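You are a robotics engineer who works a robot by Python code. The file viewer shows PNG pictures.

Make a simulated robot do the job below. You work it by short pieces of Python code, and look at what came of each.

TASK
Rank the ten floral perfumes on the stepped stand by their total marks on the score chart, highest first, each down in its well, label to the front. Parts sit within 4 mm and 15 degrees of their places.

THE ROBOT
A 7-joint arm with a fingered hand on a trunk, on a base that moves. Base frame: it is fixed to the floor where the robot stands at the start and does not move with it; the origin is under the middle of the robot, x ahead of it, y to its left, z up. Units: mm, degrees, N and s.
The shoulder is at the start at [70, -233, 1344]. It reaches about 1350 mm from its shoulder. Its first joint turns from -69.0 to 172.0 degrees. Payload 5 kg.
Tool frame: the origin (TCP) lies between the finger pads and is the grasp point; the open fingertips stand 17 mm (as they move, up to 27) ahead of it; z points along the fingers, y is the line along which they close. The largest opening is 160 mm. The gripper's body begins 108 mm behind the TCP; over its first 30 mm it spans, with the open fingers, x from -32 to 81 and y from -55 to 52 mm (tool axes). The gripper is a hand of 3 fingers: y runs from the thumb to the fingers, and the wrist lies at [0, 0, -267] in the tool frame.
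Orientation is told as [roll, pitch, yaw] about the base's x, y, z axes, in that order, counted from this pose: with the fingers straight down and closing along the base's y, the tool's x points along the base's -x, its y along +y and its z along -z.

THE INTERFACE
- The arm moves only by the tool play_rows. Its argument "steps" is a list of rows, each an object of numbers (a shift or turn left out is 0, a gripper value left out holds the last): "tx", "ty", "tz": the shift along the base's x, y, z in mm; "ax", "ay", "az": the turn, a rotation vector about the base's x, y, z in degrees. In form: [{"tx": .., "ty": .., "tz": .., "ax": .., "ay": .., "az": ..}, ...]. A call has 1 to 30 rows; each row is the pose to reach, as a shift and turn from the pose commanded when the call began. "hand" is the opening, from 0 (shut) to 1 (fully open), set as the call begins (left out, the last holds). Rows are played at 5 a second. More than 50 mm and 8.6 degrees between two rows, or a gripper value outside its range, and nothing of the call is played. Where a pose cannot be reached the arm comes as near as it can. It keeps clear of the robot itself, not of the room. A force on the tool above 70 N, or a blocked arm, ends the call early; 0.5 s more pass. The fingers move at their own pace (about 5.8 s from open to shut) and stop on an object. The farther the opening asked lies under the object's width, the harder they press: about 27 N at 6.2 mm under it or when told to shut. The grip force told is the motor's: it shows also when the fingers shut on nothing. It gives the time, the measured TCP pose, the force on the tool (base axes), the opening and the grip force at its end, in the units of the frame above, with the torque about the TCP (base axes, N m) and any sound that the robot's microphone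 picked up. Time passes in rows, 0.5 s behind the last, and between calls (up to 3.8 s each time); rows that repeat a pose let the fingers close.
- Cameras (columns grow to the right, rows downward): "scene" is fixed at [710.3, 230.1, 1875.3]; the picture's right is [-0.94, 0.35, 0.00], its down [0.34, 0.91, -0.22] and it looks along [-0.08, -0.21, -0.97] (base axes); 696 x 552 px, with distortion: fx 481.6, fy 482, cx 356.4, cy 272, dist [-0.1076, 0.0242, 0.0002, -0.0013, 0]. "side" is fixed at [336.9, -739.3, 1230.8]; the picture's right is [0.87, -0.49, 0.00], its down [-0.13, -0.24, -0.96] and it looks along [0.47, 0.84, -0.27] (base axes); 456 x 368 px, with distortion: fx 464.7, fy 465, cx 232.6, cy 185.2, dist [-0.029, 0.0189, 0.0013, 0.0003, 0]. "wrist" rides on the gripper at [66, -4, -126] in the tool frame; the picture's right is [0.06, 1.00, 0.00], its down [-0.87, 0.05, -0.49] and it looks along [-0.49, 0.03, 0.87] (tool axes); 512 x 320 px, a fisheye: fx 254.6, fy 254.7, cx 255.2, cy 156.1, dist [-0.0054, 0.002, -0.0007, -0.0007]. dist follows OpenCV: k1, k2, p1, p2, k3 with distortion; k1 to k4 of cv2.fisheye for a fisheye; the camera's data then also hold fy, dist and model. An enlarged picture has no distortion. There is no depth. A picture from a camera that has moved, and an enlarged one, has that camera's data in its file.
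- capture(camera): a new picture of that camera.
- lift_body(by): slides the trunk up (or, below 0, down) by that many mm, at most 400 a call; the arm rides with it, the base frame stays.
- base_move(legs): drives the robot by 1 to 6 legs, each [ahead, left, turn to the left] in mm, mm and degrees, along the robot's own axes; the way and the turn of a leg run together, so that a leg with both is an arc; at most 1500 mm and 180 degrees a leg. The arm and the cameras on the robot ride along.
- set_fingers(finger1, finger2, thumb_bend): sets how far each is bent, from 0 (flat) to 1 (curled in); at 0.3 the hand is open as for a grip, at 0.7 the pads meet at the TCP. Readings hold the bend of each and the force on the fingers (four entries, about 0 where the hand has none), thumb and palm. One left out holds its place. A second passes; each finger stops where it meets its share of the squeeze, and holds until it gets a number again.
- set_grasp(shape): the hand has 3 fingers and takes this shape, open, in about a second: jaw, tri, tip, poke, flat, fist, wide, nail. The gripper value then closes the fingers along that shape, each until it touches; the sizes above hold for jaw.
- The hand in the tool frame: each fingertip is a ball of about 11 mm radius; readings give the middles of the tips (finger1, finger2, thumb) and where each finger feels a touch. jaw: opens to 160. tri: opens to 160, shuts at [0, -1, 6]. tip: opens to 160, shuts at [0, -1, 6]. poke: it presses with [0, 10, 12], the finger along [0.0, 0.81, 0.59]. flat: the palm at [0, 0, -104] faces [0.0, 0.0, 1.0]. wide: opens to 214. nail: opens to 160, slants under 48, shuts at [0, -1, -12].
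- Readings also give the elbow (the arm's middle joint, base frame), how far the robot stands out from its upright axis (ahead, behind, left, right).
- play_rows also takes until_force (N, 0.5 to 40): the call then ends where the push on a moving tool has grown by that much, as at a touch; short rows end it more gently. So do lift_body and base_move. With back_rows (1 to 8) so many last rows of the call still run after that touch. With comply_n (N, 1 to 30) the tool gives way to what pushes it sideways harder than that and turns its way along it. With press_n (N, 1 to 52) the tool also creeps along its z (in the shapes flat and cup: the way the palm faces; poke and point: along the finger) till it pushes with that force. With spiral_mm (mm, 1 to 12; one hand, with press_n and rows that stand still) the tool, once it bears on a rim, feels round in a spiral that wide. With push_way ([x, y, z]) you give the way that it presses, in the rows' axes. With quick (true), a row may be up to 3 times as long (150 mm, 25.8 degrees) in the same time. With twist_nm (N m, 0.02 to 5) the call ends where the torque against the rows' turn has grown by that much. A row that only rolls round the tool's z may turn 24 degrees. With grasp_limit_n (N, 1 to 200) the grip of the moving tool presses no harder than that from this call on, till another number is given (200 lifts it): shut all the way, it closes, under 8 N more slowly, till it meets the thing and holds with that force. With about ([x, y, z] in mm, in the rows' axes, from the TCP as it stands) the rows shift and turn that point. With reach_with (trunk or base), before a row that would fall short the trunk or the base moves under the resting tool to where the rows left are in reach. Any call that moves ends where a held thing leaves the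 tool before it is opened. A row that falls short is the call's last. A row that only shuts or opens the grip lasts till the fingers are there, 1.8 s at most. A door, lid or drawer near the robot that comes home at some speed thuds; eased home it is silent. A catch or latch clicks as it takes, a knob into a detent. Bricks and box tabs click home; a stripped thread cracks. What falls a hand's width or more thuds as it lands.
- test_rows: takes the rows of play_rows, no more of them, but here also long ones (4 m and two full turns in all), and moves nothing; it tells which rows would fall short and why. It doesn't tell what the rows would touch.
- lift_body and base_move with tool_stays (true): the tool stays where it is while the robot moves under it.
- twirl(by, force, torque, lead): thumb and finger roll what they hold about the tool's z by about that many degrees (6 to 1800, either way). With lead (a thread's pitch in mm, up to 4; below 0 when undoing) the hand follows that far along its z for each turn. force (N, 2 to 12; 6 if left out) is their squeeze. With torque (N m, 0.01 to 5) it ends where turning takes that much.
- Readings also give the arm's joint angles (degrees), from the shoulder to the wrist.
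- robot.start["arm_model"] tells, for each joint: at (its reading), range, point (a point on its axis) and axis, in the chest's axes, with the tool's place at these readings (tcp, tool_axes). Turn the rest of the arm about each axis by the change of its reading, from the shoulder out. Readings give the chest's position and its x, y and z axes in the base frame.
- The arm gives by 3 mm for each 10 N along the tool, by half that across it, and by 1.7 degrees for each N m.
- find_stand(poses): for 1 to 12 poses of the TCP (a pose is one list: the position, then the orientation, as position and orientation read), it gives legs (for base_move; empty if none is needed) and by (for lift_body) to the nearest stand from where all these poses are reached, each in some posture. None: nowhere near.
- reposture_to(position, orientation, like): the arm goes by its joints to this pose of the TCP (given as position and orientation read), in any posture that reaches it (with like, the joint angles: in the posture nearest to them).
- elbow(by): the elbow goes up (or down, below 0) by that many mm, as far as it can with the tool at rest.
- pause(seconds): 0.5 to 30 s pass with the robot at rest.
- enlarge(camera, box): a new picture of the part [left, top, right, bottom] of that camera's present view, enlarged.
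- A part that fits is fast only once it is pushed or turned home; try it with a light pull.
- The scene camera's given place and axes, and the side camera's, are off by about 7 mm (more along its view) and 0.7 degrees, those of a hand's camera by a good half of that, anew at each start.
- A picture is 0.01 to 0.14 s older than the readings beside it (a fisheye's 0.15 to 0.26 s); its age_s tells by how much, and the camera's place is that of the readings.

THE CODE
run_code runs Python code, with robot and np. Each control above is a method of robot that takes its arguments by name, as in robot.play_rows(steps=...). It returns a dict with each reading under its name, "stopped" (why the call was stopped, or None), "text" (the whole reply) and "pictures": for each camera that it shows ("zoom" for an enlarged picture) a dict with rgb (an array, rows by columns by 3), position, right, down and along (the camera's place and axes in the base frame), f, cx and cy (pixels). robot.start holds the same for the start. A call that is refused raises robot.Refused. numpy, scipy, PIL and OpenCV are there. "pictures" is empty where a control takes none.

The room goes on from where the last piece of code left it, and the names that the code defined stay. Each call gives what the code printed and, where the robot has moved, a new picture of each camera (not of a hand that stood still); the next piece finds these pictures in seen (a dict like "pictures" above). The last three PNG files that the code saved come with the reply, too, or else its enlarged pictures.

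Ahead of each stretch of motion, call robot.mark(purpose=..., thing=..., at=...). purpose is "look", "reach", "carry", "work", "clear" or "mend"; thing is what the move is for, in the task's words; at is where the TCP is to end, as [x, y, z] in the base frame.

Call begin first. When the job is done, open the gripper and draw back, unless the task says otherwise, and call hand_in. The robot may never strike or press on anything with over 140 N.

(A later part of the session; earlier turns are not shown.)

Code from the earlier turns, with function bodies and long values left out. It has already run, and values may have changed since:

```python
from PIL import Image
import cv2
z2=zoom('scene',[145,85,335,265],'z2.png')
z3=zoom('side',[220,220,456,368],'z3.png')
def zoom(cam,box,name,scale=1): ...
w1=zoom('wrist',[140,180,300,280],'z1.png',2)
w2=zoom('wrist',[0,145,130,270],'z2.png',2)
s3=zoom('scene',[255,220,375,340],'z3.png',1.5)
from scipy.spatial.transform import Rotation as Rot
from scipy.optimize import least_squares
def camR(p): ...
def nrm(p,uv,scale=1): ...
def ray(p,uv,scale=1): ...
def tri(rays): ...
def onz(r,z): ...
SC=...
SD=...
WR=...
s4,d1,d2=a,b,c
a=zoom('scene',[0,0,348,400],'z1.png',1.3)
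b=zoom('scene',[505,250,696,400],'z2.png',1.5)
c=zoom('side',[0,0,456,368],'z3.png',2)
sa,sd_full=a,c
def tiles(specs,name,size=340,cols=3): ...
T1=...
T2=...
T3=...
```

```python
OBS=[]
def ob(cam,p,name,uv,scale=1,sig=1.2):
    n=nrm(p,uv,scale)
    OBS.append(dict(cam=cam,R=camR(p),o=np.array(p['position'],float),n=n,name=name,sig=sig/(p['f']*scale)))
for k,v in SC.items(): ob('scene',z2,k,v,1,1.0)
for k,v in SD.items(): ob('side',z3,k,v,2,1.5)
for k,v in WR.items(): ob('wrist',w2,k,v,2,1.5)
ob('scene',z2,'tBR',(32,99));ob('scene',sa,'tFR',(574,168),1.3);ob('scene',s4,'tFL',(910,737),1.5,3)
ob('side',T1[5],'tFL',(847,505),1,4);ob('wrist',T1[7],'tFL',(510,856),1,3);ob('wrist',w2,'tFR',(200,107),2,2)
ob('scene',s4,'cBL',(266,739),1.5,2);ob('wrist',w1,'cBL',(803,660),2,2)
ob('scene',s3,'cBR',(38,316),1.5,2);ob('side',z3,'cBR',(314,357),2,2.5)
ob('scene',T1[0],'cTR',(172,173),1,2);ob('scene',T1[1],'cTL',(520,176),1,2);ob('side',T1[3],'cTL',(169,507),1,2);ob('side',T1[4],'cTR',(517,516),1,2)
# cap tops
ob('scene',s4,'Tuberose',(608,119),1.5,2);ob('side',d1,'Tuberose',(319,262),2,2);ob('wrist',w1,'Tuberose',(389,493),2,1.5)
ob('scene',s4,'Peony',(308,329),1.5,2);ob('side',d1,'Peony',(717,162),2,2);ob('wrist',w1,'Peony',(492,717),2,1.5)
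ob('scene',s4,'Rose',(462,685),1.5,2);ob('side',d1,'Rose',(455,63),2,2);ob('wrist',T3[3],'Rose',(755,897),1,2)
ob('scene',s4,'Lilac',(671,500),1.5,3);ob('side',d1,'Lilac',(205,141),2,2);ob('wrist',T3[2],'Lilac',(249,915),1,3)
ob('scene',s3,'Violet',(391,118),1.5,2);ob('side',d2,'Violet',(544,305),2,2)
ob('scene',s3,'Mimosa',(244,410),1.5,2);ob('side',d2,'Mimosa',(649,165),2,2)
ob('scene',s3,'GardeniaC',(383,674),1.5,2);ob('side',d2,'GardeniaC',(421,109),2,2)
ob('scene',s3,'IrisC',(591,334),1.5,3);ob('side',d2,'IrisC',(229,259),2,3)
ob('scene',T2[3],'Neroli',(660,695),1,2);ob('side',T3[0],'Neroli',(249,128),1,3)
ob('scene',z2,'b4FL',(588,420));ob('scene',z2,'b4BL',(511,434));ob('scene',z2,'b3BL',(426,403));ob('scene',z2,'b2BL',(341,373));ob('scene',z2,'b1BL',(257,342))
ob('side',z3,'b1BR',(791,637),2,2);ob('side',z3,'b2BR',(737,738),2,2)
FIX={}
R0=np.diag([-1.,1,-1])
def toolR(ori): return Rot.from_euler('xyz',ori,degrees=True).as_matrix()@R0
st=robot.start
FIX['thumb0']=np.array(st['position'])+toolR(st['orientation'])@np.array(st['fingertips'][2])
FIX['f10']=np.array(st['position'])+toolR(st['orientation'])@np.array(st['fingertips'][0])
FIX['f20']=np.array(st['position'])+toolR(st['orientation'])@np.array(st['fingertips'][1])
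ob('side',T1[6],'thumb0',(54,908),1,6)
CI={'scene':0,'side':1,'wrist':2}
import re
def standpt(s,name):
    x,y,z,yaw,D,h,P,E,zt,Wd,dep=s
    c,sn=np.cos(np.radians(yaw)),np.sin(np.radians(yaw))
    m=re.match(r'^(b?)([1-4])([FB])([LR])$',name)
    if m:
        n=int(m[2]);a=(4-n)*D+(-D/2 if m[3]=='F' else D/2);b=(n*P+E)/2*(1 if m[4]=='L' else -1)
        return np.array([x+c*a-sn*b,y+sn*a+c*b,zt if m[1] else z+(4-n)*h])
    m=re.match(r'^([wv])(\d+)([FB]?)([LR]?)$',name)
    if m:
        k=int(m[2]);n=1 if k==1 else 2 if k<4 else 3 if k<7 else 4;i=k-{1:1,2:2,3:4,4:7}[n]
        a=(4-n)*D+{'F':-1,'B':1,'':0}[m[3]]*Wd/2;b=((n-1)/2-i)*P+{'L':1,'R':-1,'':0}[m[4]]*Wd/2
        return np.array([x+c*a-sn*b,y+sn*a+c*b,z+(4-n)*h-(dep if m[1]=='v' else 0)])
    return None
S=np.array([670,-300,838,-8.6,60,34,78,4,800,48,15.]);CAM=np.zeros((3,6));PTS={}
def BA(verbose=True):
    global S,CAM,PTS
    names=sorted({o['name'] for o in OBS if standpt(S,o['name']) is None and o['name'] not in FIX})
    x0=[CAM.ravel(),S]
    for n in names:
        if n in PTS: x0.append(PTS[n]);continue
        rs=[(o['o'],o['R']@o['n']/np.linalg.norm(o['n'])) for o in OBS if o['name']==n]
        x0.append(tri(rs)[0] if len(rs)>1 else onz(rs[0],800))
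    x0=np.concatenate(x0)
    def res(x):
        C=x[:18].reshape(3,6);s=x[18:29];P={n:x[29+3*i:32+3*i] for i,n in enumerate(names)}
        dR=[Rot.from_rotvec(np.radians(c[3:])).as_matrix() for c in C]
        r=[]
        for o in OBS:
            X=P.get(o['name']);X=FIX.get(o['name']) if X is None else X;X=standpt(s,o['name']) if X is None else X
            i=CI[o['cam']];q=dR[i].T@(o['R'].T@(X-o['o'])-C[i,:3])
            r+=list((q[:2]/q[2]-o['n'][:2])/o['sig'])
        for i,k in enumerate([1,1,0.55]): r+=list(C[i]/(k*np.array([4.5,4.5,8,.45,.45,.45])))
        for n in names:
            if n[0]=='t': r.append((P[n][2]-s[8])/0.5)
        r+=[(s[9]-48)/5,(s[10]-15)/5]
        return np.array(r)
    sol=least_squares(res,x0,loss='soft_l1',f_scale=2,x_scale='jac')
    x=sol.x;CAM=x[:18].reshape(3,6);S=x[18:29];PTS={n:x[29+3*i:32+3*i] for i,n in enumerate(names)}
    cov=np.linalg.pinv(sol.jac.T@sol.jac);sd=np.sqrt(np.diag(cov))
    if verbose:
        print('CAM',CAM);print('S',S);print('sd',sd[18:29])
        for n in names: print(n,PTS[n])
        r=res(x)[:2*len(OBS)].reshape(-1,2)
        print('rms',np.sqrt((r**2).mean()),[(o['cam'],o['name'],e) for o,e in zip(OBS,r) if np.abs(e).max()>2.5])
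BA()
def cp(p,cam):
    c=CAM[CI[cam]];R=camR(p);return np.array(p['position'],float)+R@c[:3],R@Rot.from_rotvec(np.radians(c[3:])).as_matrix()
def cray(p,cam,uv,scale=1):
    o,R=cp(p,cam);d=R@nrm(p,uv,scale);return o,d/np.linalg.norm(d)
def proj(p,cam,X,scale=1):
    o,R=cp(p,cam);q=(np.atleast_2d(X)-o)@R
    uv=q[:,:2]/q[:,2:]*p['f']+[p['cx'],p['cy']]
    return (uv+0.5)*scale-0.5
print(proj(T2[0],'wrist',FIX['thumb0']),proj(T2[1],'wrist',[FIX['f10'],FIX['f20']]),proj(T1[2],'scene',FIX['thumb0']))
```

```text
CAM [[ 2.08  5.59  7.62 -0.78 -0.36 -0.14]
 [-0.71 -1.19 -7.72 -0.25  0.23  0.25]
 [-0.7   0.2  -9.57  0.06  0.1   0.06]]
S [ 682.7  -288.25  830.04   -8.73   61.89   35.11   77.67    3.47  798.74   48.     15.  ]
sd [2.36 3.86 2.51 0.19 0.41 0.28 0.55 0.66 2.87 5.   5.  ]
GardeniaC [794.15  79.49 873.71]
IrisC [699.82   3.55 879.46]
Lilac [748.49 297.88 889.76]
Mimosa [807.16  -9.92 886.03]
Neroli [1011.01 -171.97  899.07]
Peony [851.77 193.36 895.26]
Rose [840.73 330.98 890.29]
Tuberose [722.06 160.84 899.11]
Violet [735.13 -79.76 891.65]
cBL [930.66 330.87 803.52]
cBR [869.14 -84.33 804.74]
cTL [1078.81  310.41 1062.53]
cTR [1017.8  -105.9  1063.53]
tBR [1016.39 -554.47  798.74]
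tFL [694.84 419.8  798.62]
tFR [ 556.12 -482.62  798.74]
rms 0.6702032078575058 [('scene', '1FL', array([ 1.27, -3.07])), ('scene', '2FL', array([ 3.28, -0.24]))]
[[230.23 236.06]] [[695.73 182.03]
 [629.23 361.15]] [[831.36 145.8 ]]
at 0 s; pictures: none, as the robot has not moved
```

```python
def toS(X):
    c,s=np.cos(np.radians(S[3])),np.sin(np.radians(S[3]));d=np.array(X)-[S[0],S[1],0]
    return np.array([c*d[0]+s*d[1],-s*d[0]+c*d[1],d[2]])
def frS(a,b,z):
    c,s=np.cos(np.radians(S[3])),np.sin(np.radians(S[3]))
    return np.array([S[0]+c*a-s*b,S[1]+s*a+c*b,z])
for uv in [(100,30),(400,78),(700,133)]: print('floor/baseboard',toS(onz(cray(w1,'wrist',uv,2),0)))
print('left baseboard',toS(onz(cray(w1,'wrist',(832,150),2),0)),toS(onz(cray(w1,'wrist',(866,35),2),0)))
for n in PTS: print(n,toS(PTS[n]))
print('banana',onz(cray(T2[2],'scene',(177,660)),899),toS(onz(cray(T2[2],'scene',(177,660)),899)))
p0=np.array(st['position'])
def tr(P,yaw):
    d=np.array(P)-p0;return dict(tx=d[0],ty=d[1],tz=d[2],az=yaw)
for P,yaw in [((807,-10,880),-45),((1011,-172,890),36),((866,-316,1060),-9),((748,298,880),90),((748,298,880),-90),((665,-403,900),-90),((665,-403,900),90)]:
    r=robot.test_rows(steps=[tr(np.array(P)+[0,0,100],yaw),tr(P,yaw)]);print(P,yaw,r['text'])
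print(r.keys())
```

```text
floor/baseboard [384.87  -6.65   0.  ]
floor/baseboard [377.49 297.88   0.  ]
floor/baseboard [378.51 616.61   0.  ]
left baseboard [369.93 759.4    0.  ] [225.21 759.53   0.  ]
GardeniaC [ 54.35 380.4  873.71]
IrisC [-27.37 291.02 879.46]
Lilac [-23.92 589.33 889.76]
Mimosa [ 80.78 293.99 886.03]
Neroli [306.86 164.76 899.07]
Peony [ 94.02 501.69 895.26]
Rose [ 62.22 636.05 890.29]
Tuberose [-29.26 449.87 899.11]
Violet [ 20.18 214.03 891.65]
cBL [151.13 649.58 803.52]
cBR [153.33 229.85 804.74]
cTL [ 300.67  651.84 1062.53]
cTR [ 303.55  231.09 1063.53]
tBR [ 370.22 -212.49  798.74]
tFL [-95.46 701.69 798.62]
tFR [ -95.62 -211.33  798.74]
banana [ 946.82 -312.86  899.  ] [264.79  15.76 899.  ]
(807, -10, 880) -45 every row is in reach
fingertips at the last pose, as now bent (base frame): [[859.0, 64.0, 875.0], [880.0, 43.0, 875.0], [741.0, -75.0, 877.0]]
(1011, -172, 890) 36 every row is in reach
fingertips at the last pose, as now bent (base frame): [[945.0, -108.0, 885.0], [969.0, -90.0, 885.0], [1064.0, -246.0, 887.0]]
(866, -316, 1060) -9 every row is in reach
fingertips at the last pose, as now bent (base frame): [[864.0, -225.0, 1055.0], [894.0, -229.0, 1055.0], [850.0, -407.0, 1057.0]]
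(748, 298, 880) 90 every row is in reach
fingertips at the last pose, as now bent (base frame): [[657.0, 283.0, 875.0], [657.0, 313.0, 875.0], [839.0, 298.0, 877.0]]
(748, 298, 880) -90 every row is in reach
fingertips at the last pose, as now bent (base frame): [[837.0, 313.0, 875.0], [837.0, 283.0, 875.0], [655.0, 298.0, 877.0]]
(665, -403, 900) -90 every row is in reach
fingertips at the last pose, as now bent (base frame): [[754.0, -388.0, 895.0], [754.0, -418.0, 895.0], [572.0, -403.0, 897.0]]
(665, -403, 900) 90 every row is in reach
fingertips at the last pose, as now bent (base frame): [[574.0, -418.0, 895.0], [574.0, -388.0, 895.0], [756.0, -403.0, 897.0]]
dict_keys(['stopped', 'text', 'every row is in reach', 'fingertips at the last pose, as now bent (base frame)', 'pictures'])
at 0 s; pictures: scene, wrist, side
```

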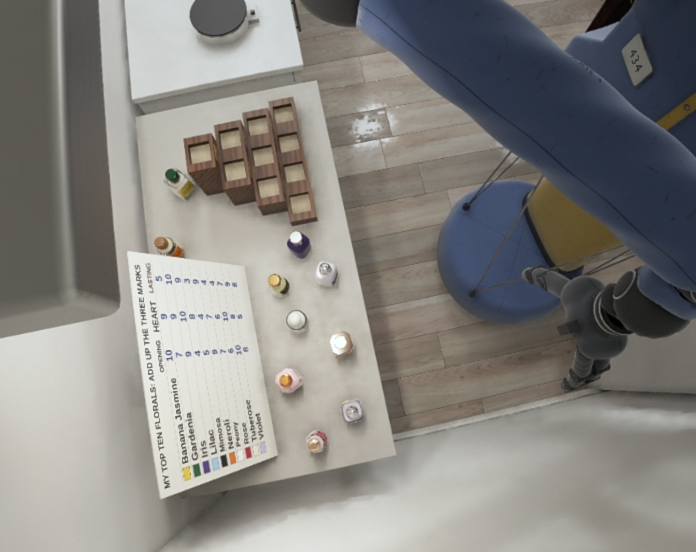

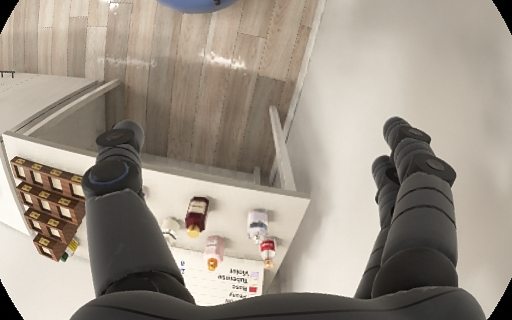

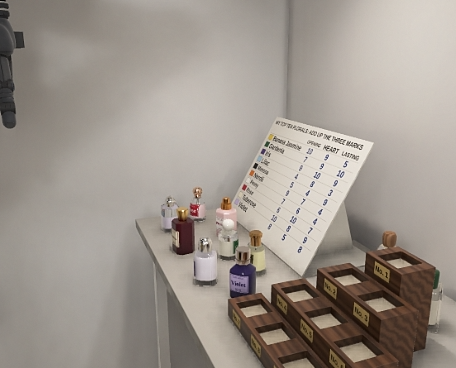

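```python
ZT=S[8]
def prof(p,cam,C,uv,scale=1):
    o,d=cray(p,cam,uv,scale);t=np.dot(np.array(C[:2])-o[:2],d[:2])/np.dot(d[:2],d[:2]);X=o+t*d
    return round(float(np.linalg.norm(X[:2]-C[:2])),1),round(float(X[2]-S[8]),1)
def oncyl(p,cam,C,r,uv,scale=1):
    o,d=cray(p,cam,uv,scale);m=o[:2]-C[:2];A=d[:2]@d[:2];B=m@d[:2];D=B*B-A*(m@m-r*r)
    X=o+d*(-B-np.sqrt(max(D,0)))/A
    return round(float(np.degrees(np.arctan2(X[1]-C[1],X[0]-C[0]))%360),1),round(float(X[2]-S[8]),1),D>0
def edge(p,cam,a,b,z,scale=1):
    A=onz(cray(p,cam,a,scale),z);B=onz(cray(p,cam,b,scale),z);d=B-A
    return A[:2],B[:2],round(float(np.linalg.norm(d)),1),round(float(np.degrees(np.arctan2(d[1],d[0]))),1)
print('Mimosa',[prof(d2,'side',PTS['Mimosa'],u,2) for u in [(594,185),(704,185),(704,200),(691,220),(608,275),(691,275),(581,275),(719,275),(736,495)]])
print('Violet',[prof(d2,'side',PTS['Violet'],u,2) for u in [(483,312),(605,312),(484,415),(603,415),(432,480),(650,470),(649,660)]])
print('Iris',[prof(d2,'side',PTS['IrisC'],u,2) for u in [(229,201),(172,262),(287,262),(175,318),(287,318),(135,380),(326,370),(330,570)]])
print('Gard',[prof(d2,'side',PTS['GardeniaC'],u,2) for u in [(421,58),(371,109),(471,109),(392,160),(336,185),(508,185),(339,370)]])
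print('Tube',[prof(d1,'side',PTS['Tuberose'],u,2) for u in [(264,270),(373,270),(280,365),(360,365),(220,375),(427,378)]])
print('Peony',[prof(d1,'side',PTS['Peony'],u,2) for u in [(683,170),(751,170),(681,205),(668,215),(765,215),(667,260),(767,260),(624,285),(810,285)]])
print('Rose',[prof(d1,'side',PTS['Rose'],u,2) for u in [(409,102),(501,102),(426,150),(486,150),(390,205),(523,205),(533,350)]])
print('Lilac',[prof(d1,'side',PTS['Lilac'],u,2) for u in [(172,155),(239,155),(172,168),(160,195),(254,195),(174,230),(243,230),(122,240),(130,450)]])
print('Neroli',[prof(T3[0],'side',PTS['Neroli'],u) for u in [(191,125),(172,195),(317,195),(180,245),(303,255),(117,298)]])
print('Tube edges',[edge(s4,'scene',a,b,ZT+72,1.5)[2:] for a,b in [((654,74),(677,140)),((546,115),(566,173)),((562,82),(624,60)),((598,190),(661,169))]])
print('Peony edges',[edge(s4,'scene',a,b,ZT+60,1.5)[2:] for a,b in [((255,335),(298,388)),((260,302),(314,261)),((332,394),(385,354))]])
print('Lilac edges',[edge(s4,'scene',a,b,ZT+62,1.5)[2:] for a,b in [((610,490),(628,545)),((662,561),(718,543))]])
print('Iris edges',[edge(s3,'scene',a,b,ZT+2,1.5)[2:] for a,b in [((556,443),(622,456))]])
print('Violet label',edge(d2,'side',(435,507),(587,533),ZT+48,2),edge(s3,'scene',(362,238),(415,263),ZT+2,1.5),edge(s3,'scene',(458,254),(497,201),ZT+2,1.5))
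print('Banana',edge(T2[2],'scene',(340,932),(446,803),ZT+1),edge(T2[2],'scene',(326,899),(417,785),ZT+15))
print('Mimosa label',oncyl(s3,'scene',PTS['Mimosa'],18.5,(283,492),1.5),oncyl(s3,'scene',PTS['Mimosa'],21,(303,511),1.5),oncyl(s3,'scene',PTS['Mimosa'],18.5,(312,392),1.5),oncyl(d2,'side',PTS['Mimosa'],18.7,(628,353),2))
print('Gard label',oncyl(d2,'side',PTS['GardeniaC'],23,(461,241),2),oncyl(d2,'side',PTS['GardeniaC'],23,(461,340),2))
print('Rose label',oncyl(T3[3],'wrist',PTS['Rose'],21.5,(691,765)),oncyl(T3[3],'wrist',PTS['Rose'],21.5,(803,762)),oncyl(d1,'side',PTS['Rose'],21.5,(481,222),2),oncyl(d1,'side',PTS['Rose'],23,(466,331),2))
print('Neroli label',oncyl(T2[3],'scene',PTS['Neroli'],23,(845,736)),oncyl(T2[3],'scene',PTS['Neroli'],23,(904,774)))
print('well7',edge(z2,'scene',(501,344),(563,333),S[2]),edge(z2,'scene',(563,333),(571,390),S[2]),edge(z3,'side',(61,460),(157,441),S[2],2),edge(z3,'side',(61,460),(104,516),S[2],2))
```

```text
Mimosa [(13.3, 81.9), (13.5, 82.4), (13.5, 78.5), (10.5, 73.1), (9.7, 58.2), (10.7, 58.6), (16.3, 58.2), (17.5, 58.9), (22.7, -0.2)]
Violet [(13.3, 91.3), (13.4, 91.5), (13.1, 66.6), (13.2, 66.8), (24.7, 51.0), (23.7, 53.8), (24.0, 7.0)]
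Iris [(0.1, 95.2), (13.5, 80.4), (13.3, 79.6), (13.1, 66.3), (13.1, 65.4), (22.9, 51.0), (22.1, 52.0), (22.4, -0.1)]
Gard [(0.3, 89.1), (13.5, 75.1), (12.7, 74.9), (8.1, 60.7), (23.0, 53.9), (22.4, 53.6), (22.8, 0.9)]
Tube [(13.1, 99.2), (13.4, 98.1), (10.1, 74.4), (9.5, 73.5), (24.9, 72.6), (25.9, 69.5)]
Peony [(8.9, 94.7), (9.2, 94.5), (9.5, 84.9), (13.0, 82.1), (12.9, 81.9), (13.4, 69.4), (13.4, 69.2), (25.0, 62.6), (24.9, 62.2)]
Rose [(13.7, 79.9), (13.2, 79.2), (9.1, 65.1), (8.5, 64.6), (20.1, 48.5), (19.0, 47.3), (21.1, 1.7)]
Lilac [(9.1, 87.3), (9.2, 86.4), (9.2, 83.5), (12.8, 75.9), (12.9, 74.7), (9.4, 65.6), (9.5, 64.6), (23.8, 63.5), (24.4, 1.4)]
Neroli [(11.1, 99.3), (13.4, 84.3), (13.0, 88.0), (11.1, 74.1), (11.6, 75.3), (21.9, 61.4)]
Tube edges [(26.7, 88.9), (23.4, 89.3), (25.3, 179.0), (25.3, 177.7)]
Peony edges [(26.0, 110.5), (25.4, -163.2), (24.7, -163.7)]
Lilac edges [(21.0, 88.6), (21.9, 176.6)]
Iris edges [(22.3, 148.1)]
Violet label (array([710.72, -74.16]), array([ 733.19, -101.52]), 35.4, -50.6) (array([760.01, -72.92]), array([746.21, -58.54]), 19.9, 133.8) (array([731.74, -56.41]), array([713.46, -69.1 ]), 22.2, -145.2)
Banana (array([ 953.23, -286.32]), array([ 919.48, -309.36]), 40.9, -145.7) (array([ 950.85, -288.78]), array([ 922.  , -309.17]), 35.3, -144.8)
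Mimosa label (86.5, 43.1, np.True_) (91.3, 17.3, np.True_) (197.5, 55.2, np.False_) (223.2, 45.7, np.True_)
Gard label (265.8, 46.3, np.True_) (265.6, 18.5, np.True_)
Rose label (244.9, 51.7, np.True_) (130.8, 52.8, np.True_) (262.1, 49.1, np.True_) (247.9, 16.5, np.True_)
Neroli label (166.6, 57.3, np.True_) (168.9, 20.9, np.True_)
well7 (array([ 719.8, -198.8]), array([ 671.75, -190.38]), 48.8, 170.1) (array([ 671.75, -190.38]), array([ 681.4 , -144.24]), 47.1, 78.2) (array([ 681.77, -145.02]), array([ 726.94, -152.39]), 45.8, -9.3) (array([ 681.77, -145.02]), array([ 674.7 , -192.39]), 47.9, -98.5)
at 0 s; pictures: none, as the robot has not moved
```

```python
from scipy.ndimage import gaussian_filter1d
CUR=dict(robot.start)
def show(r):
    print({k:r.get(k) for k in ['t','stopped','position','orientation','force','wrist_torque','grip_width','grip_force','finger forces','fingertips','joint angles','elbow']})
def plan(wps,vmax=42,wmax=7.5,rnd=25,acc=3):
    # wps: list of (xyz,[roll,pitch,yaw]); corners rounded, eased at both ends
    q0=np.r_[CUR['position'],CUR['orientation']].astype(float)
    Q=[q0]+[np.r_[p,([0,0,o] if np.isscalar(o) else o)].astype(float) for p,o in wps];Q=np.array(Q)
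    cost=lambda D:np.maximum(np.linalg.norm(D[:,:3],axis=1),np.linalg.norm(D[:,3:],axis=1)*vmax/wmax)
    s=np.r_[0,np.cumsum(cost(np.diff(Q,axis=0))+1e-6)];n=max(int(s[-1]),8)
    u=np.linspace(0,s[-1],n);D=np.array([np.interp(u,s,Q[:,j]) for j in range(6)]).T
    if len(wps)>1:
        E=np.vstack([2*D[0]-D[:0:-1],D,2*D[-1]-D[-2::-1]]);D=gaussian_filter1d(E,min(rnd,n/5),axis=0)[n-1:2*n-1]
    s=np.r_[0,np.cumsum(cost(np.diff(D,axis=0))+1e-9)]
    for N in range(2,31):
        w=np.minimum(1,np.minimum(np.arange(1,N+1),np.arange(N,0,-1)-0.3)/acc)
        if s[-1]*w.max()/w.sum()<=vmax*w.max(): break
    u=np.cumsum(w)/w.sum()*s[-1];P=np.array([np.interp(u,s,D[:,j]) for j in range(6)]).T
    Ra=Rot.from_euler('xyz',q0[3:],degrees=True);rows=[]
    for q in P:
        rv=(Rot.from_euler('xyz',q[3:],degrees=True)*Ra.inv()).as_rotvec(degrees=True);d=q[:3]-q0[:3]
        rows.append(dict(zip(['tx','ty','tz','ax','ay','az'],[round(float(v),3) for v in np.r_[d,rv]])))
    return rows,P
def go(wps,vmax=42,wmax=7.5,rnd=25,acc=3,hold=0,**kw):
    global CUR
    rows,P=plan(wps,vmax,wmax,rnd,acc)
    rows=rows+[rows[-1]]*min(hold,30-len(rows))
    t=robot.test_rows(steps=rows)['text']
    if 'every row is in reach' not in t: print('NOT PLAYED:',t);raise RuntimeError('reach')
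    r=robot.play_rows(steps=rows,**kw);CUR=r;print(len(rows),'rows');show(r);return r
def L(v): return [round(float(x),1) for x in v]
M=PTS['Mimosa']
robot.mark(purpose='reach',thing='Mimosa perfume',at=L([M[0],M[1],ZT+80]))
r=go([((740,35,1030),-22),((M[0]-1,M[1]-2,935),-25)],hand=0.36,hold=1)
print(r['text'])
```

```text
17 rows
{'t': 4.4, 'stopped': None, 'position': [806.6, -11.3, 937.7], 'orientation': [-0.1, -0.3, -25.0], 'force': [0.1, 0.2, -0.1], 'wrist_torque': [0.02, 0.01, -0.01], 'grip_width': 57.3, 'grip_force': 0.2, 'finger forces': [0.0, 0.0, 0.0, 0.1, 0.1, 0.1], 'fingertips': [[14.6, 38.5, 6.0], [-14.9, 38.5, 5.8], [-0.3, -39.9, 4.7]], 'joint angles': [104.2, 16.1, -117.8, 91.7, -66.0, 12.4, 99.9], 'elbow': [604.5, -356.1, 1463.4]}
t: 4.4
position: [806.6, -11.3, 937.7]
orientation: [-0.1, -0.3, -25.0]
force: [0.1, 0.2, -0.1]
wrist_torque: [0.02, 0.01, -0.01]
grip_width: 57.3
grip_force: 0.2
shape: jaw
bend: [0.56, 0.56, 0.56]
finger forces: [0.0, 0.0, 0.0, 0.1, 0.1, 0.1]
fingertips: [[14.6, 38.5, 6.0], [-14.9, 38.5, 5.8], [-0.3, -39.9, 4.7]]
joint angles: [104.2, 16.1, -117.8, 91.7, -66.0, 12.4, 99.9]
elbow: [604.5, -356.1, 1463.4]
joints allow a turn about the tool's z of: [70.0, -280.0]
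trunk travel left (down, up): [-734.0, 206.0]
robot x, y, heading: [1.2, -0.6, 0.0]
stands out: [867.0, 280.0, 280.0, 452.0]
chest position: [6.4, -2.1, 1344.4]
chest axes: [[1.0, 0.0, -0.0053], [0.0, 1.0, 0.0024], [0.0053, -0.0024, 1.0]]
at 4 s; pictures: scene, wrist, side
```

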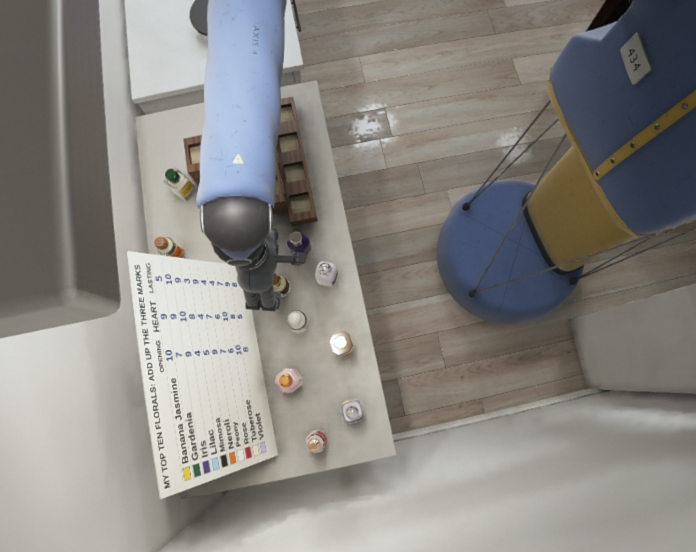

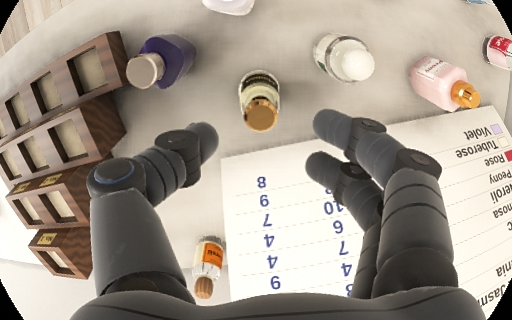

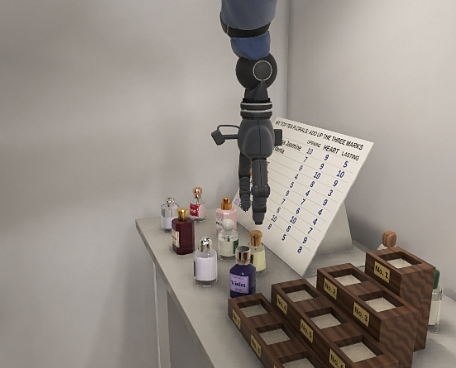

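```python
def rawproj(p,cam,X):
    o,R=cp(p,cam);q=((np.atleast_2d(X)-o)@R).astype(float)
    K=np.array([[p['f'],0,p['cx']],[0,p['fy'],p['cy']],[0,0,1.]])
    if cam=='wrist': uv=cv2.fisheye.projectPoints(q[None],np.zeros(3),np.zeros(3),K,np.array(p['dist']))[0]
    else: uv=cv2.projectPoints(q,np.zeros(3),np.zeros(3),K,np.array(p['dist']))[0]
    return uv.reshape(-1,2)
def cap(cam): return robot.capture(camera=cam)['pictures'][cam]
def look(specs,name,size=340,cols=3):
    P={c:cap(c) for c in {s[0] for s in specs}}
    return tiles([(c,tuple(int(round(v)) for v in rawproj(P[c],c,X)[0]),h) for c,X,h in specs],name,size,cols)
A=look([('wrist',PTS['Mimosa']-[0,0,25],36),('wrist',PTS['Violet']-[0,0,25],42),('wrist',PTS['GardeniaC']-[0,0,20],36),('wrist',PTS['Neroli']-[0,0,45],34)],'z1.png',500,2)
B=zoom('wrist',[15,20,140,190],'z2.png',2)
C=zoom('side',[200,40,310,245],'z3.png',2.5)
for i,n in enumerate(['Mimosa','Violet','GardeniaC','Neroli']): print(n,proj(A[i],'wrist',PTS[n]))
for n in ['4FL','4BL','3FL','3BL','w7FL','w7FR','w7BL','w7BR','w8FL','w8BR']: print(n,proj(B,'wrist',standpt(S,n),2))
def tips(r): return np.array(r['position'])+np.array(r['fingertips'])@toolR(r['orientation']).T
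print(proj(C,'side',tips(CUR),2.5))
```

```text
Mimosa [[252.23 325.98]]
Violet [[727.01 307.05]]
GardeniaC [[270.41 796.14]]
Neroli [[732.61 904.6 ]]
4FL [[791.77 304.44]]
4BL [[924.54 564.05]]
3FL [[702.54 632.13]]
3BL [[844.5  847.25]]
w7FL [[747.76 354.46]]
w7FR [[577.3  402.75]]
w7BL [[855.76 552.23]]
w7BR [[699.41 591.6 ]]
w8FL [[475.94 431.46]]
w8BR [[460.2  651.84]]
[[532.13 749.75]
 [596.44 747.1 ]
 [588.62 804.02]]
at 4 s; pictures: z1.png, z2.png, z3.png
```

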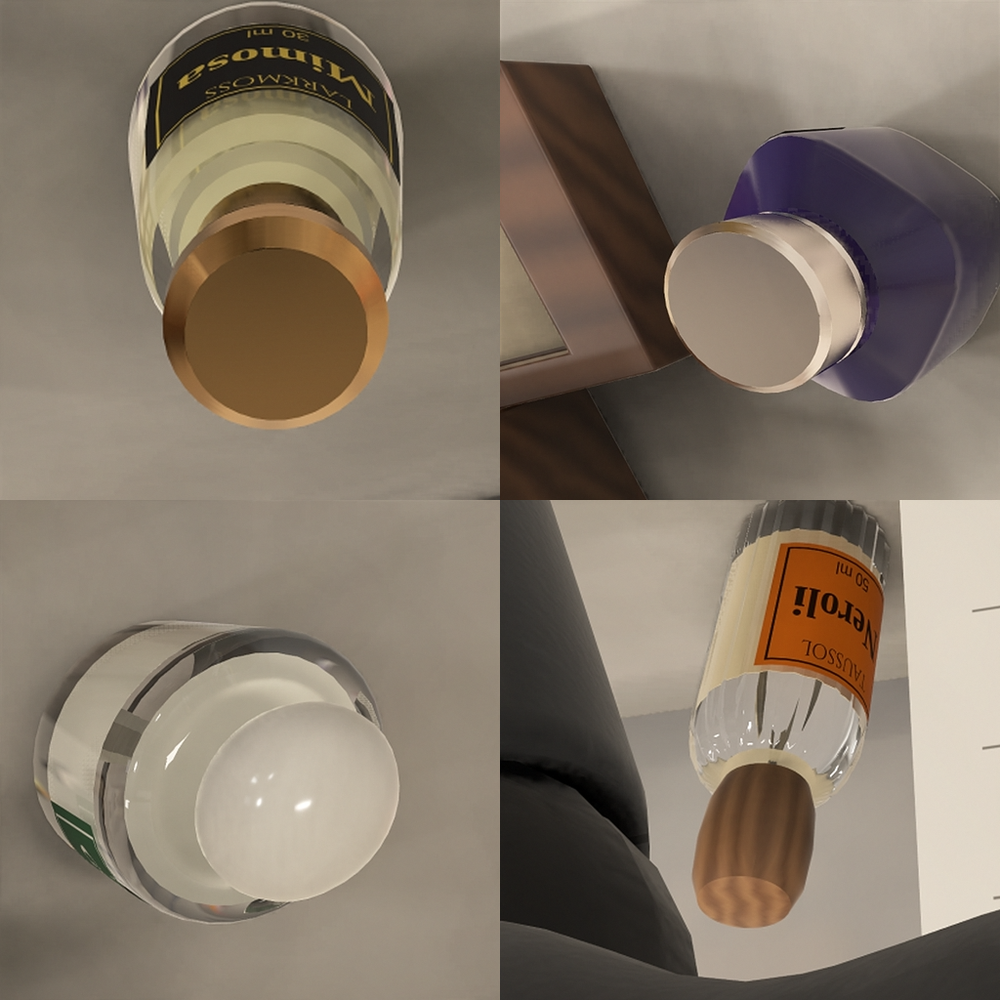

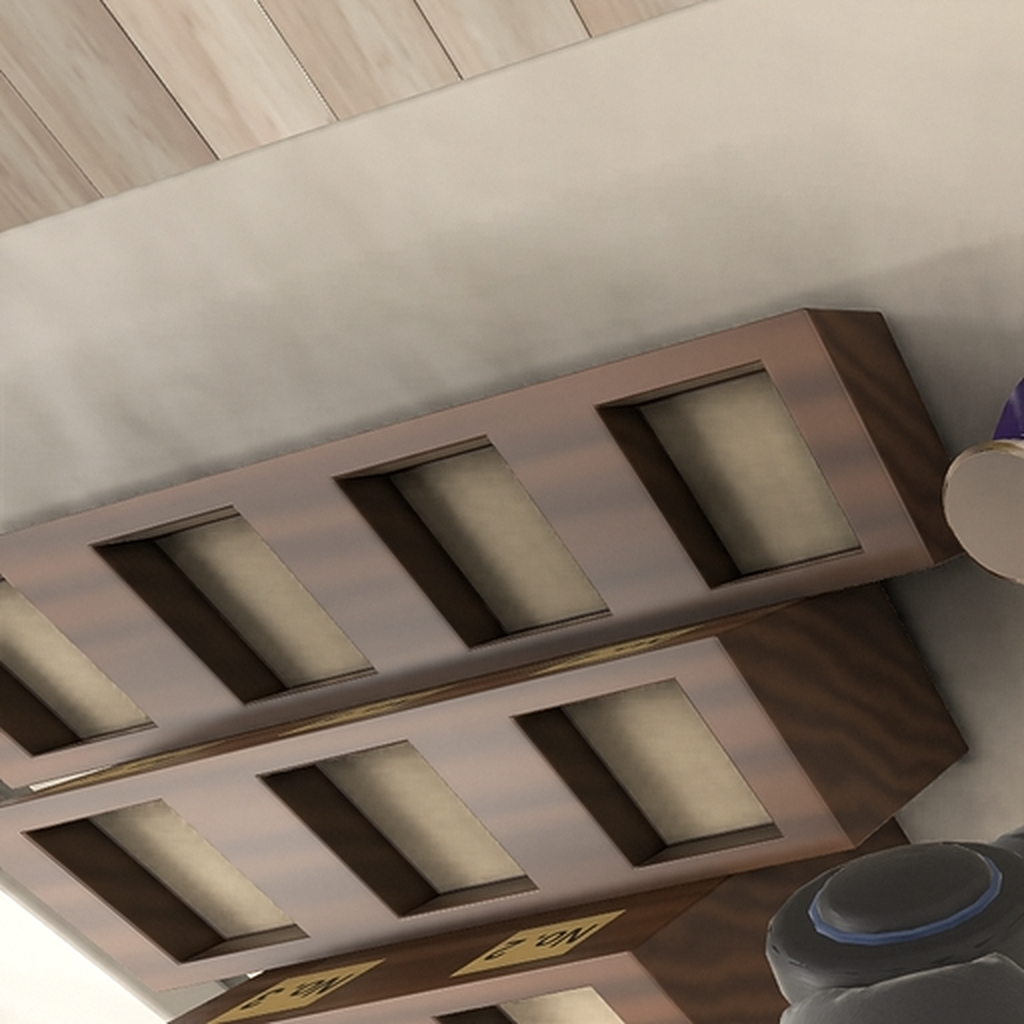

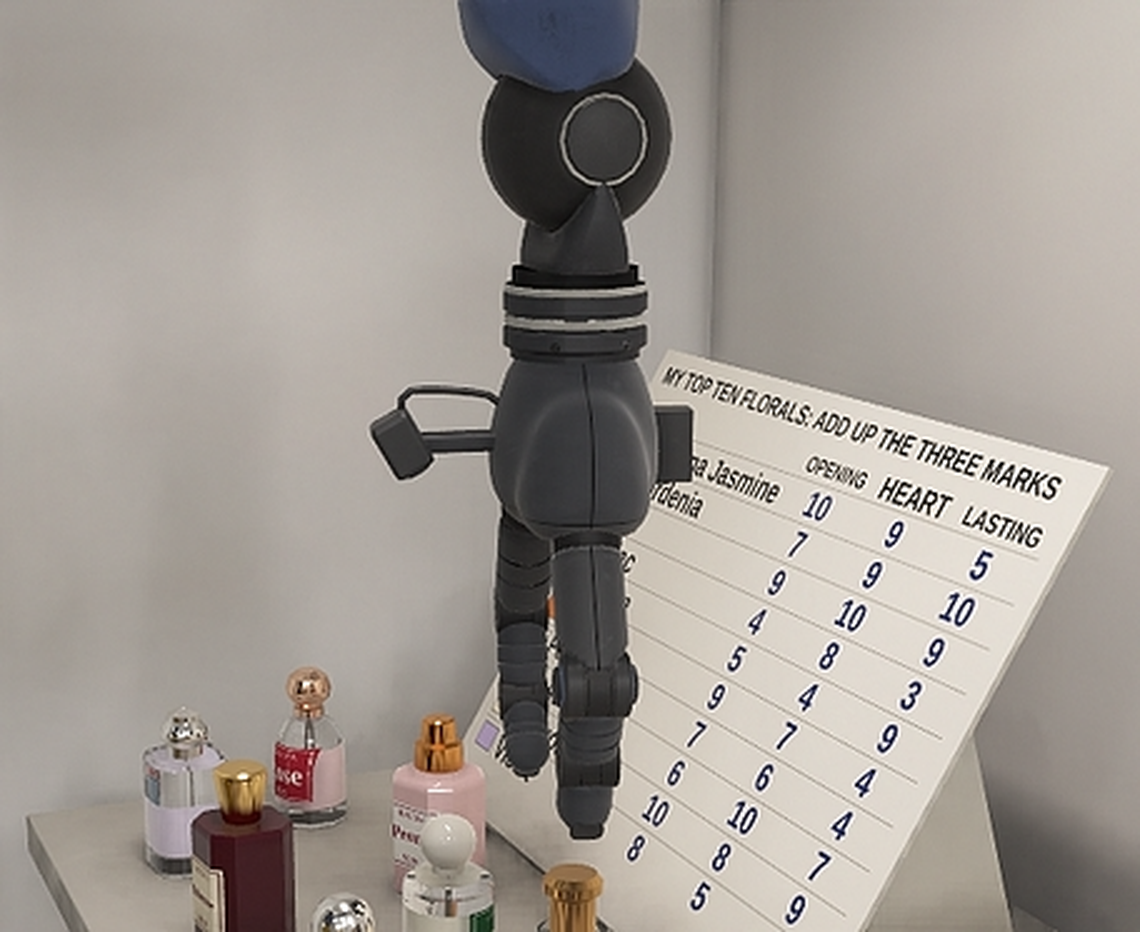

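```python
for i,(n,uv) in enumerate([('Mimosa',(276,334)),('Violet',(744,310)),('GardeniaC',(297,801)),('Neroli',(744,902))]): ob('wrist',A[i],n,uv,1,2.5)
for n,uv in {'4FL':(804,308),'b4FL':(881,312),'4BL':(934,565),'3FL':(715,636),'3BL':(853,848),'b3BL':(969,749),'w7FL':(761,360),'w7FR':(594,406),'w7BL':(863,551),'w7BR':(709,590),'w8FL':(486,435),'w8FR':(333,478),'w8BL':(611,613),'w8BR':(468,650),'w9FL':(232,506),'w9FR':(90,545),'w9BL':(377,672),'w9BR':(244,705),'w10BL':(158,726),'w10BR':(32,757),'w4FL':(674,679),'w4FR':(512,717),'w4BL':(782,836),'w4BR':(633,867),'w5FL':(407,741),'w5FR':(256,776),'w5BL':(538,888),'w5BR':(398,918),'w6FL':(161,799),'w6FR':(22,832),'w6BL':(309,937),'w6BR':(181,964)}.items(): ob('wrist',B,n,uv,2,1.5)
for n,uv in {'v7FR':(637,406),'v8FR':(386,475),'v4BR':(667,845),'v5BR':(441,893)}.items(): ob('wrist',B,n,uv,2,3)
from scipy.sparse import lil_matrix
def BA(verbose=True):
    global S,CAM,PTS,VOFF
    names=sorted({o['name'] for o in OBS if standpt(S,o['name']) is None and o['name'] not in FIX})
    views=sorted({tuple(o['o']) for o in OBS if o['cam']=='wrist'})
    x0=[CAM.ravel(),S]
    for n in names:
        if n in PTS: x0.append(PTS[n]);continue
        rs=[(o['o'],o['R']@o['n']/np.linalg.norm(o['n'])) for o in OBS if o['name']==n]
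        x0.append(tri(rs)[0] if len(rs)>1 else onz(rs[0],800))
    x0.append(np.zeros(6*len(views)));x0=np.concatenate(x0);k0=29+3*len(names)
    Rs=np.array([o['R'] for o in OBS]);Os=np.array([o['o'] for o in OBS]);Ns=np.array([o['n'][:2] for o in OBS]);Sg=np.array([o['sig'] for o in OBS])
    ci=np.array([CI[o['cam']] for o in OBS]);vi=np.array([views.index(tuple(o['o'])) if o['cam']=='wrist' and o['name'] not in FIX else len(views) for o in OBS])
    alln=sorted({o['name'] for o in OBS});ni=np.array([alln.index(o['name']) for o in OBS])
    def res(x):
        C=x[:18].reshape(3,6);s=x[18:29];P={n:x[29+3*i:32+3*i] for i,n in enumerate(names)};V=np.vstack([x[k0:].reshape(-1,6),np.zeros(6)])
        X=np.array([P[n] if n in P else FIX[n] if n in FIX else standpt(s,n) for n in alln])[ni]
        T=C[ci]+V[vi]
        q=Rot.from_rotvec(np.radians(T[:,3:])).inv().apply(np.einsum('nji,nj->ni',Rs,X-Os)-T[:,:3])
        r=[((q[:,:2]/q[:,2:]-Ns)/Sg[:,None]).ravel()]
        for i,k in enumerate([1,1,0.55]): r.append(C[i]/(k*np.array([4.5,4.5,8,.45,.45,.45])))
        r.append((V[:-1]/np.array([.5,.5,.4,.12,.12,.12])).ravel())
        r.append([(P[n][2]-s[8])/0.5 for n in names if n[0]=='t']+[(s[9]-48)/5,(s[10]-15)/5])
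        return np.concatenate(r)
    sol=least_squares(res,x0,loss='soft_l1',f_scale=2,x_scale='jac')
    x=sol.x;CAM=x[:18].reshape(3,6);S=x[18:29];PTS={n:x[29+3*i:32+3*i] for i,n in enumerate(names)};VOFF=dict(zip(views,x[k0:].reshape(-1,6)))
    sd=np.sqrt(np.diag(np.linalg.pinv(sol.jac.T@sol.jac)))
    print('CAM',CAM,'sd',sd[12:18]);print('S',S);print('sd',sd[18:29])
    if verbose:
        for n in names:
            if n[0].isupper(): print(n,PTS[n])
        print(x[k0:].reshape(-1,6))
    r=res(x)[:2*len(OBS)].reshape(-1,2)
    print('rms',np.sqrt((r**2).mean()),[(o['cam'],o['name'],e) for o,e in zip(OBS,r) if np.abs(e).max()>2.5])
BA()
from PIL import ImageDraw
def sph(p,cam,X,r):
    o,R=cp(p,cam);d=X-o;D=np.linalg.norm(d);d/=D;u=np.cross(d,[0.3,0.1,1]);u/=np.linalg.norm(u);v=np.cross(d,u)
    t=np.linspace(0,2*np.pi,40);rr=r/np.sqrt(1-(r/D)**2);return X+rr*(np.outer(np.cos(t),u)+np.outer(np.sin(t),v))
def dots(name,items,scale=1,col=(0,255,0),size=None,cols=None):
    im=Image.open(name);d=ImageDraw.Draw(im)
    for p,cam,X in items:
        for u,v in proj(p,cam,X,scale): d.ellipse([u-1,v-1,u+1,v+1],fill=col)
    im.save(name)
TP=tips(CUR)
A2=look([('wrist',TP[0],26),('wrist',TP[1],26),('wrist',TP[2],26),('side',TP[0],12),('side',TP[2],12),('scene',TP[0],16),('wrist',PTS['Peony'],26),('wrist',PTS['cBR'],26)],'z1.png',340,3)
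dots('z1.png',[(A2[i],A2[i]['cam'],sph(A2[i],A2[i]['cam'],TP[j],11)) for i,j in enumerate([0,1,2,0,2,0])]+[(A2[6],'wrist',PTS['Peony']),(A2[7],'wrist',PTS['cBR'])])
```

```text
CAM [[  2.38   6.49   8.21  -0.81  -0.38  -0.27]
 [  1.03  -1.63  -5.09  -0.25   0.1    0.24]
 [ -1.98  -0.83 -10.05  -0.02   0.26  -0.12]] sd [2.39 1.43 1.54 0.11 0.11 0.13]
S [ 684.04 -286.45  830.31   -8.64   61.76   35.01   77.6     3.23  798.56   46.45   12.68]
sd [1.74 2.07 1.77 0.14 0.19 0.16 0.26 0.41 1.91 0.17 0.46]
GardeniaC [794.48  81.91 873.94]
IrisC [700.36   5.05 879.65]
Lilac [748.25 299.06 889.98]
Mimosa [807.73  -8.21 886.23]
Neroli [1011.7  -169.52  898.88]
Peony [851.69 194.89 895.48]
Rose [840.38 332.49 890.49]
Tuberose [722.08 161.92 899.34]
Violet [735.73 -78.18 891.85]
[[ 0.13  0.09 -0.09  0.02  0.03  0.02]
 [-0.21 -0.12  0.03 -0.02  0.02 -0.05]]
rms 0.6520657414049513 [('scene', '1FL', array([ 1.29, -3.26])), ('scene', '2FL', array([ 3.17, -0.38]))]
at 4 s; pictures: z1.png
```

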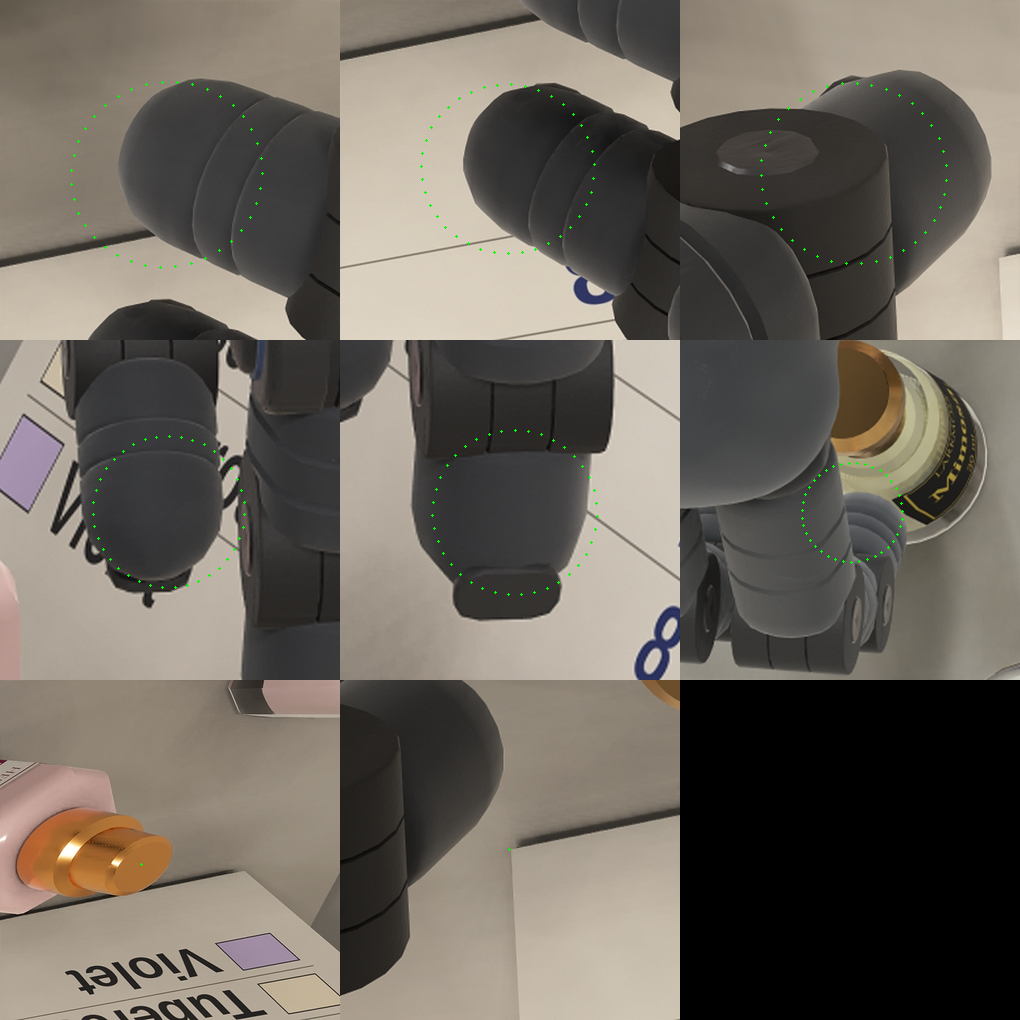

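```python
def cone(p,pts,scale=1):
    N=np.array([nrm(p,u,scale) for u in pts]);N/=np.linalg.norm(N,axis=1)[:,None]
    a=np.linalg.lstsq(N,np.ones(len(N)),rcond=None)[0];ang=np.arccos(1/np.linalg.norm(a))
    uv=a[:2]/a[2]*p['f']+[p['cx'],p['cy']];return (uv+0.5)*scale-0.5,ang
FIX.update(f11=TP[0],f21=TP[1],thumb1=TP[2])
for p,n,pts in [(A2[0],'f11',[(200,79),(160,90),(130,124),(119,165),(130,208),(160,238)]),(A2[1],'f21',[(550,83),(505,92),(473,123),(464,160),(474,200),(500,226)]),(A2[2],'thumb1',[(900,70),(945,83),(979,118),(991,162),(980,208),(958,237)]),(T2[0],'thumb0',[(240,131),(297,120),(352,134),(398,172),(421,230),(412,295)])]:
    uv,ang=cone(p,pts);D=np.linalg.norm(FIX[n]-cp(p,'wrist')[0]);print(n,uv,np.sin(ang)*D);ob('wrist',p,n,uv,1,4)
ob('wrist',T2[1],'f10',(726,192),1,6);ob('wrist',T2[1],'f20',(658,374),1,6)
ob('side',A2[3],'f11',(152,510),1,4);ob('side',A2[4],'thumb1',(501,510),1,4);ob('scene',A2[5],'f11',(859,540),1,4)
ob('wrist',A2[6],'Peony',(142,865),1,2);ob('wrist',A2[7],'cBR',(514,851),1,2)
BA()
```

```text
f11 [205.53 163.86] 10.073080575955464
f21 [543.14 160.86] 10.166044995033843
thumb1 [896.33 164.28] 11.583525110611198
thumb0 [297.31 238.1 ] 11.70035378223583
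CAM [[  1.1    1.93   9.7   -0.78  -0.38  -0.17]
 [  1.28  -1.38  -8.55  -0.24   0.2    0.24]
 [ -6.85   0.16 -10.88   0.01   0.22  -0.06]] sd [0.38 0.38 0.44 0.11 0.1  0.11]
S [ 682.71 -291.03  832.05   -8.73   61.65   34.93   77.49    3.16  800.37   46.38   12.65]
sd [0.74 0.69 0.56 0.12 0.12 0.13 0.2  0.4  0.69 0.14 0.46]
GardeniaC [793.56  76.55 875.51]
IrisC [699.57  -0.03 881.17]
Lilac [747.86 293.33 891.52]
Mimosa [806.65 -13.44 887.76]
Neroli [1010.   -174.8   900.52]
Peony [850.87 189.18 897.03]
Rose [839.86 326.51 892.05]
Tuberose [721.52 156.49 900.88]
Violet [734.66 -83.19 893.38]
[[ 0.14  0.02 -0.1   0.03  0.01  0.04]
 [-0.45  0.26  0.23 -0.08  0.01 -0.05]]
rms 0.6634397860521102 [('scene', '1FL', array([ 1.32, -3.32])), ('scene', '2FL', array([ 3.2 , -0.44]))]
at 4 s; pictures: none, as the robot has not moved
```

```python
ZT=S[8];FRONT=180+S[3]
print(oncyl(A[0],'wrist',PTS['Mimosa'],18.3,(146,166)),oncyl(A[0],'wrist',PTS['Mimosa'],18.3,(398,180)),oncyl(A[0],'wrist',PTS['Mimosa'],20.5,(278,33)))
def gpos(C,yaw,h):
    return np.array([C[0],C[1],S[8]+h+5.5])-toolR([0,0,yaw])@np.array([-0.2,2.7,0])
def still(n,**kw):
    global CUR
    r=robot.play_rows(steps=[{}]*n,**kw);CUR=r;show(r);return r
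G=gpos(PTS['Mimosa'],-25,80);print(G)
robot.mark(purpose='reach',thing='Mimosa perfume',at=L(G))
r=go([(G,-25)],vmax=20,acc=2,hand=0.2,hold=1)
A=look([('wrist',PTS['Mimosa'],60),('side',PTS['Mimosa']-[0,0,15],24)],'z1.png',500,2)
dots('z1.png',[(a,a['cam'],PTS['Mimosa']) for a in A])
```

```text
(225.5, 39.9, np.True_) (87.7, 43.6, np.False_) (152.9, 15.7, np.True_)
[805.33 -15.8  885.87]
5 rows
{'t': 5.6, 'stopped': None, 'position': [802.9, -15.5, 887.6], 'orientation': [-0.2, 0.4, -24.8], 'force': [0.0, 0.3, -0.3], 'wrist_torque': [-0.01, 0.04, -0.01], 'grip_width': 32.9, 'grip_force': 0.1, 'finger forces': [0.0, 0.0, 0.0, 0.0, 0.0, 0.0], 'fingertips': [[15.2, 25.7, 5.9], [-14.6, 25.5, 6.0], [0.3, -28.1, 3.5]], 'joint angles': [101.1, 15.9, -119.5, 90.6, -63.6, 10.4, 99.3], 'elbow': [611.8, -355.1, 1432.5]}
at 6 s; pictures: scene, wrist, side, z1.png
```

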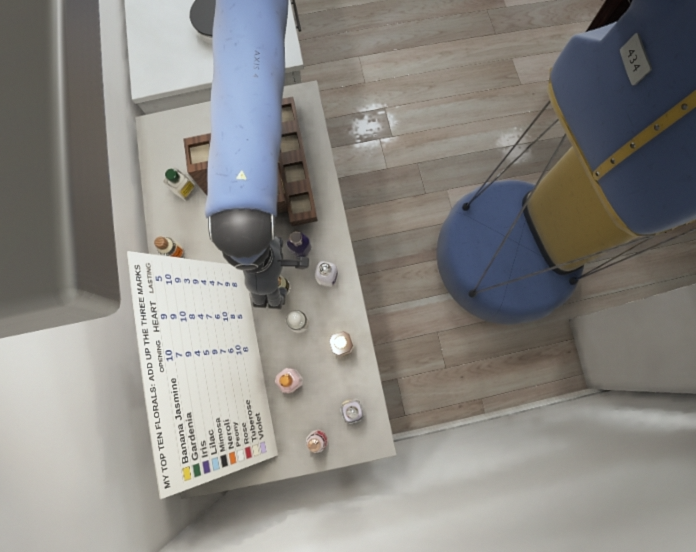

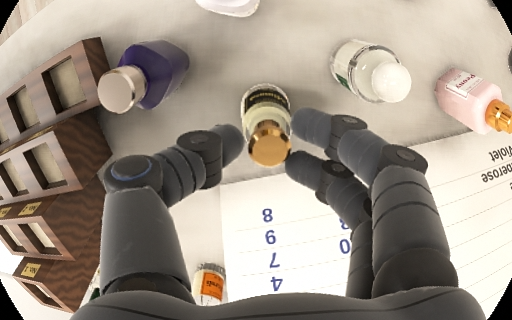

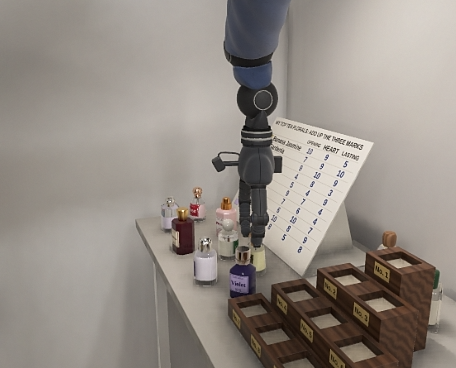

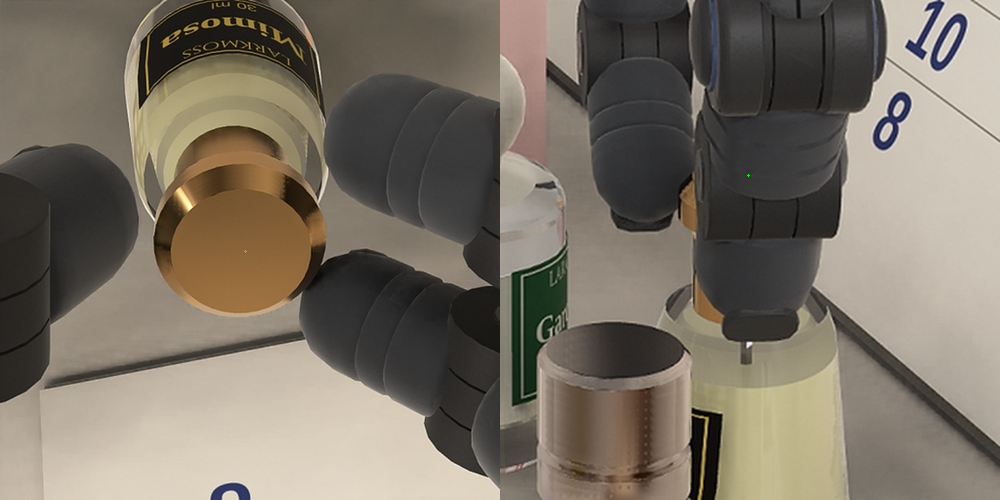

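```python
r=robot.capture(camera='wrist');print(r['text']);print(r['pictures']['wrist']['position'],A[0]['position'],seen['wrist']['position'],CUR['pictures'].keys())
print(np.array(CUR['position'])+toolR(CUR['orientation'])@np.array([66,-4,-126]))
for rr,p in [(st,st['pictures']['wrist']),(CUR,seen['wrist'])]:
    Rt=toolR(rr['orientation']);print(Rt.T@(p['position']-np.array(rr['position'])),Rot.from_matrix(Rt.T@camR(p)).as_euler('xyz',degrees=True))
print(CUR['text'])
```

```text
taken
[ 743.6    7.9 1014.1] [ 743.6    7.9 1014.1] [ 743.6    7.9 1014.1] dict_keys([])
[ 742.29    8.58 1014.07]
[  64.93   -4.19 -127.39] [-29.58  -0.01  86.56]
[  64.53   -4.07 -126.04] [-29.36   0.02  86.58]
t: 5.6
position: [802.9, -15.5, 887.6]
orientation: [-0.2, 0.4, -24.8]
force: [0.0, 0.3, -0.3]
wrist_torque: [-0.01, 0.04, -0.01]
grip_width: 32.9
grip_force: 0.1
shape: jaw
bend: [0.62, 0.62, 0.62]
finger forces: [0.0, 0.0, 0.0, 0.0, 0.0, 0.0]
fingertips: [[15.2, 25.7, 5.9], [-14.6, 25.5, 6.0], [0.3, -28.1, 3.5]]
joint angles: [101.1, 15.9, -119.5, 90.6, -63.6, 10.4, 99.3]
elbow: [611.8, -355.1, 1432.5]
joints allow a turn about the tool's z of: [80.0, -280.0]
trunk travel left (down, up): [-734.0, 206.0]
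robot x, y, heading: [1.2, -0.6, 0.0]
stands out: [861.0, 280.0, 280.0, 452.0]
chest position: [7.6, -3.7, 1343.2]
chest axes: [[1.0, 0.0, -0.0053], [0.0, 1.0, 0.0023], [0.0053, -0.0023, 1.0]]
at 6 s; pictures: none, as the robot has not moved
```

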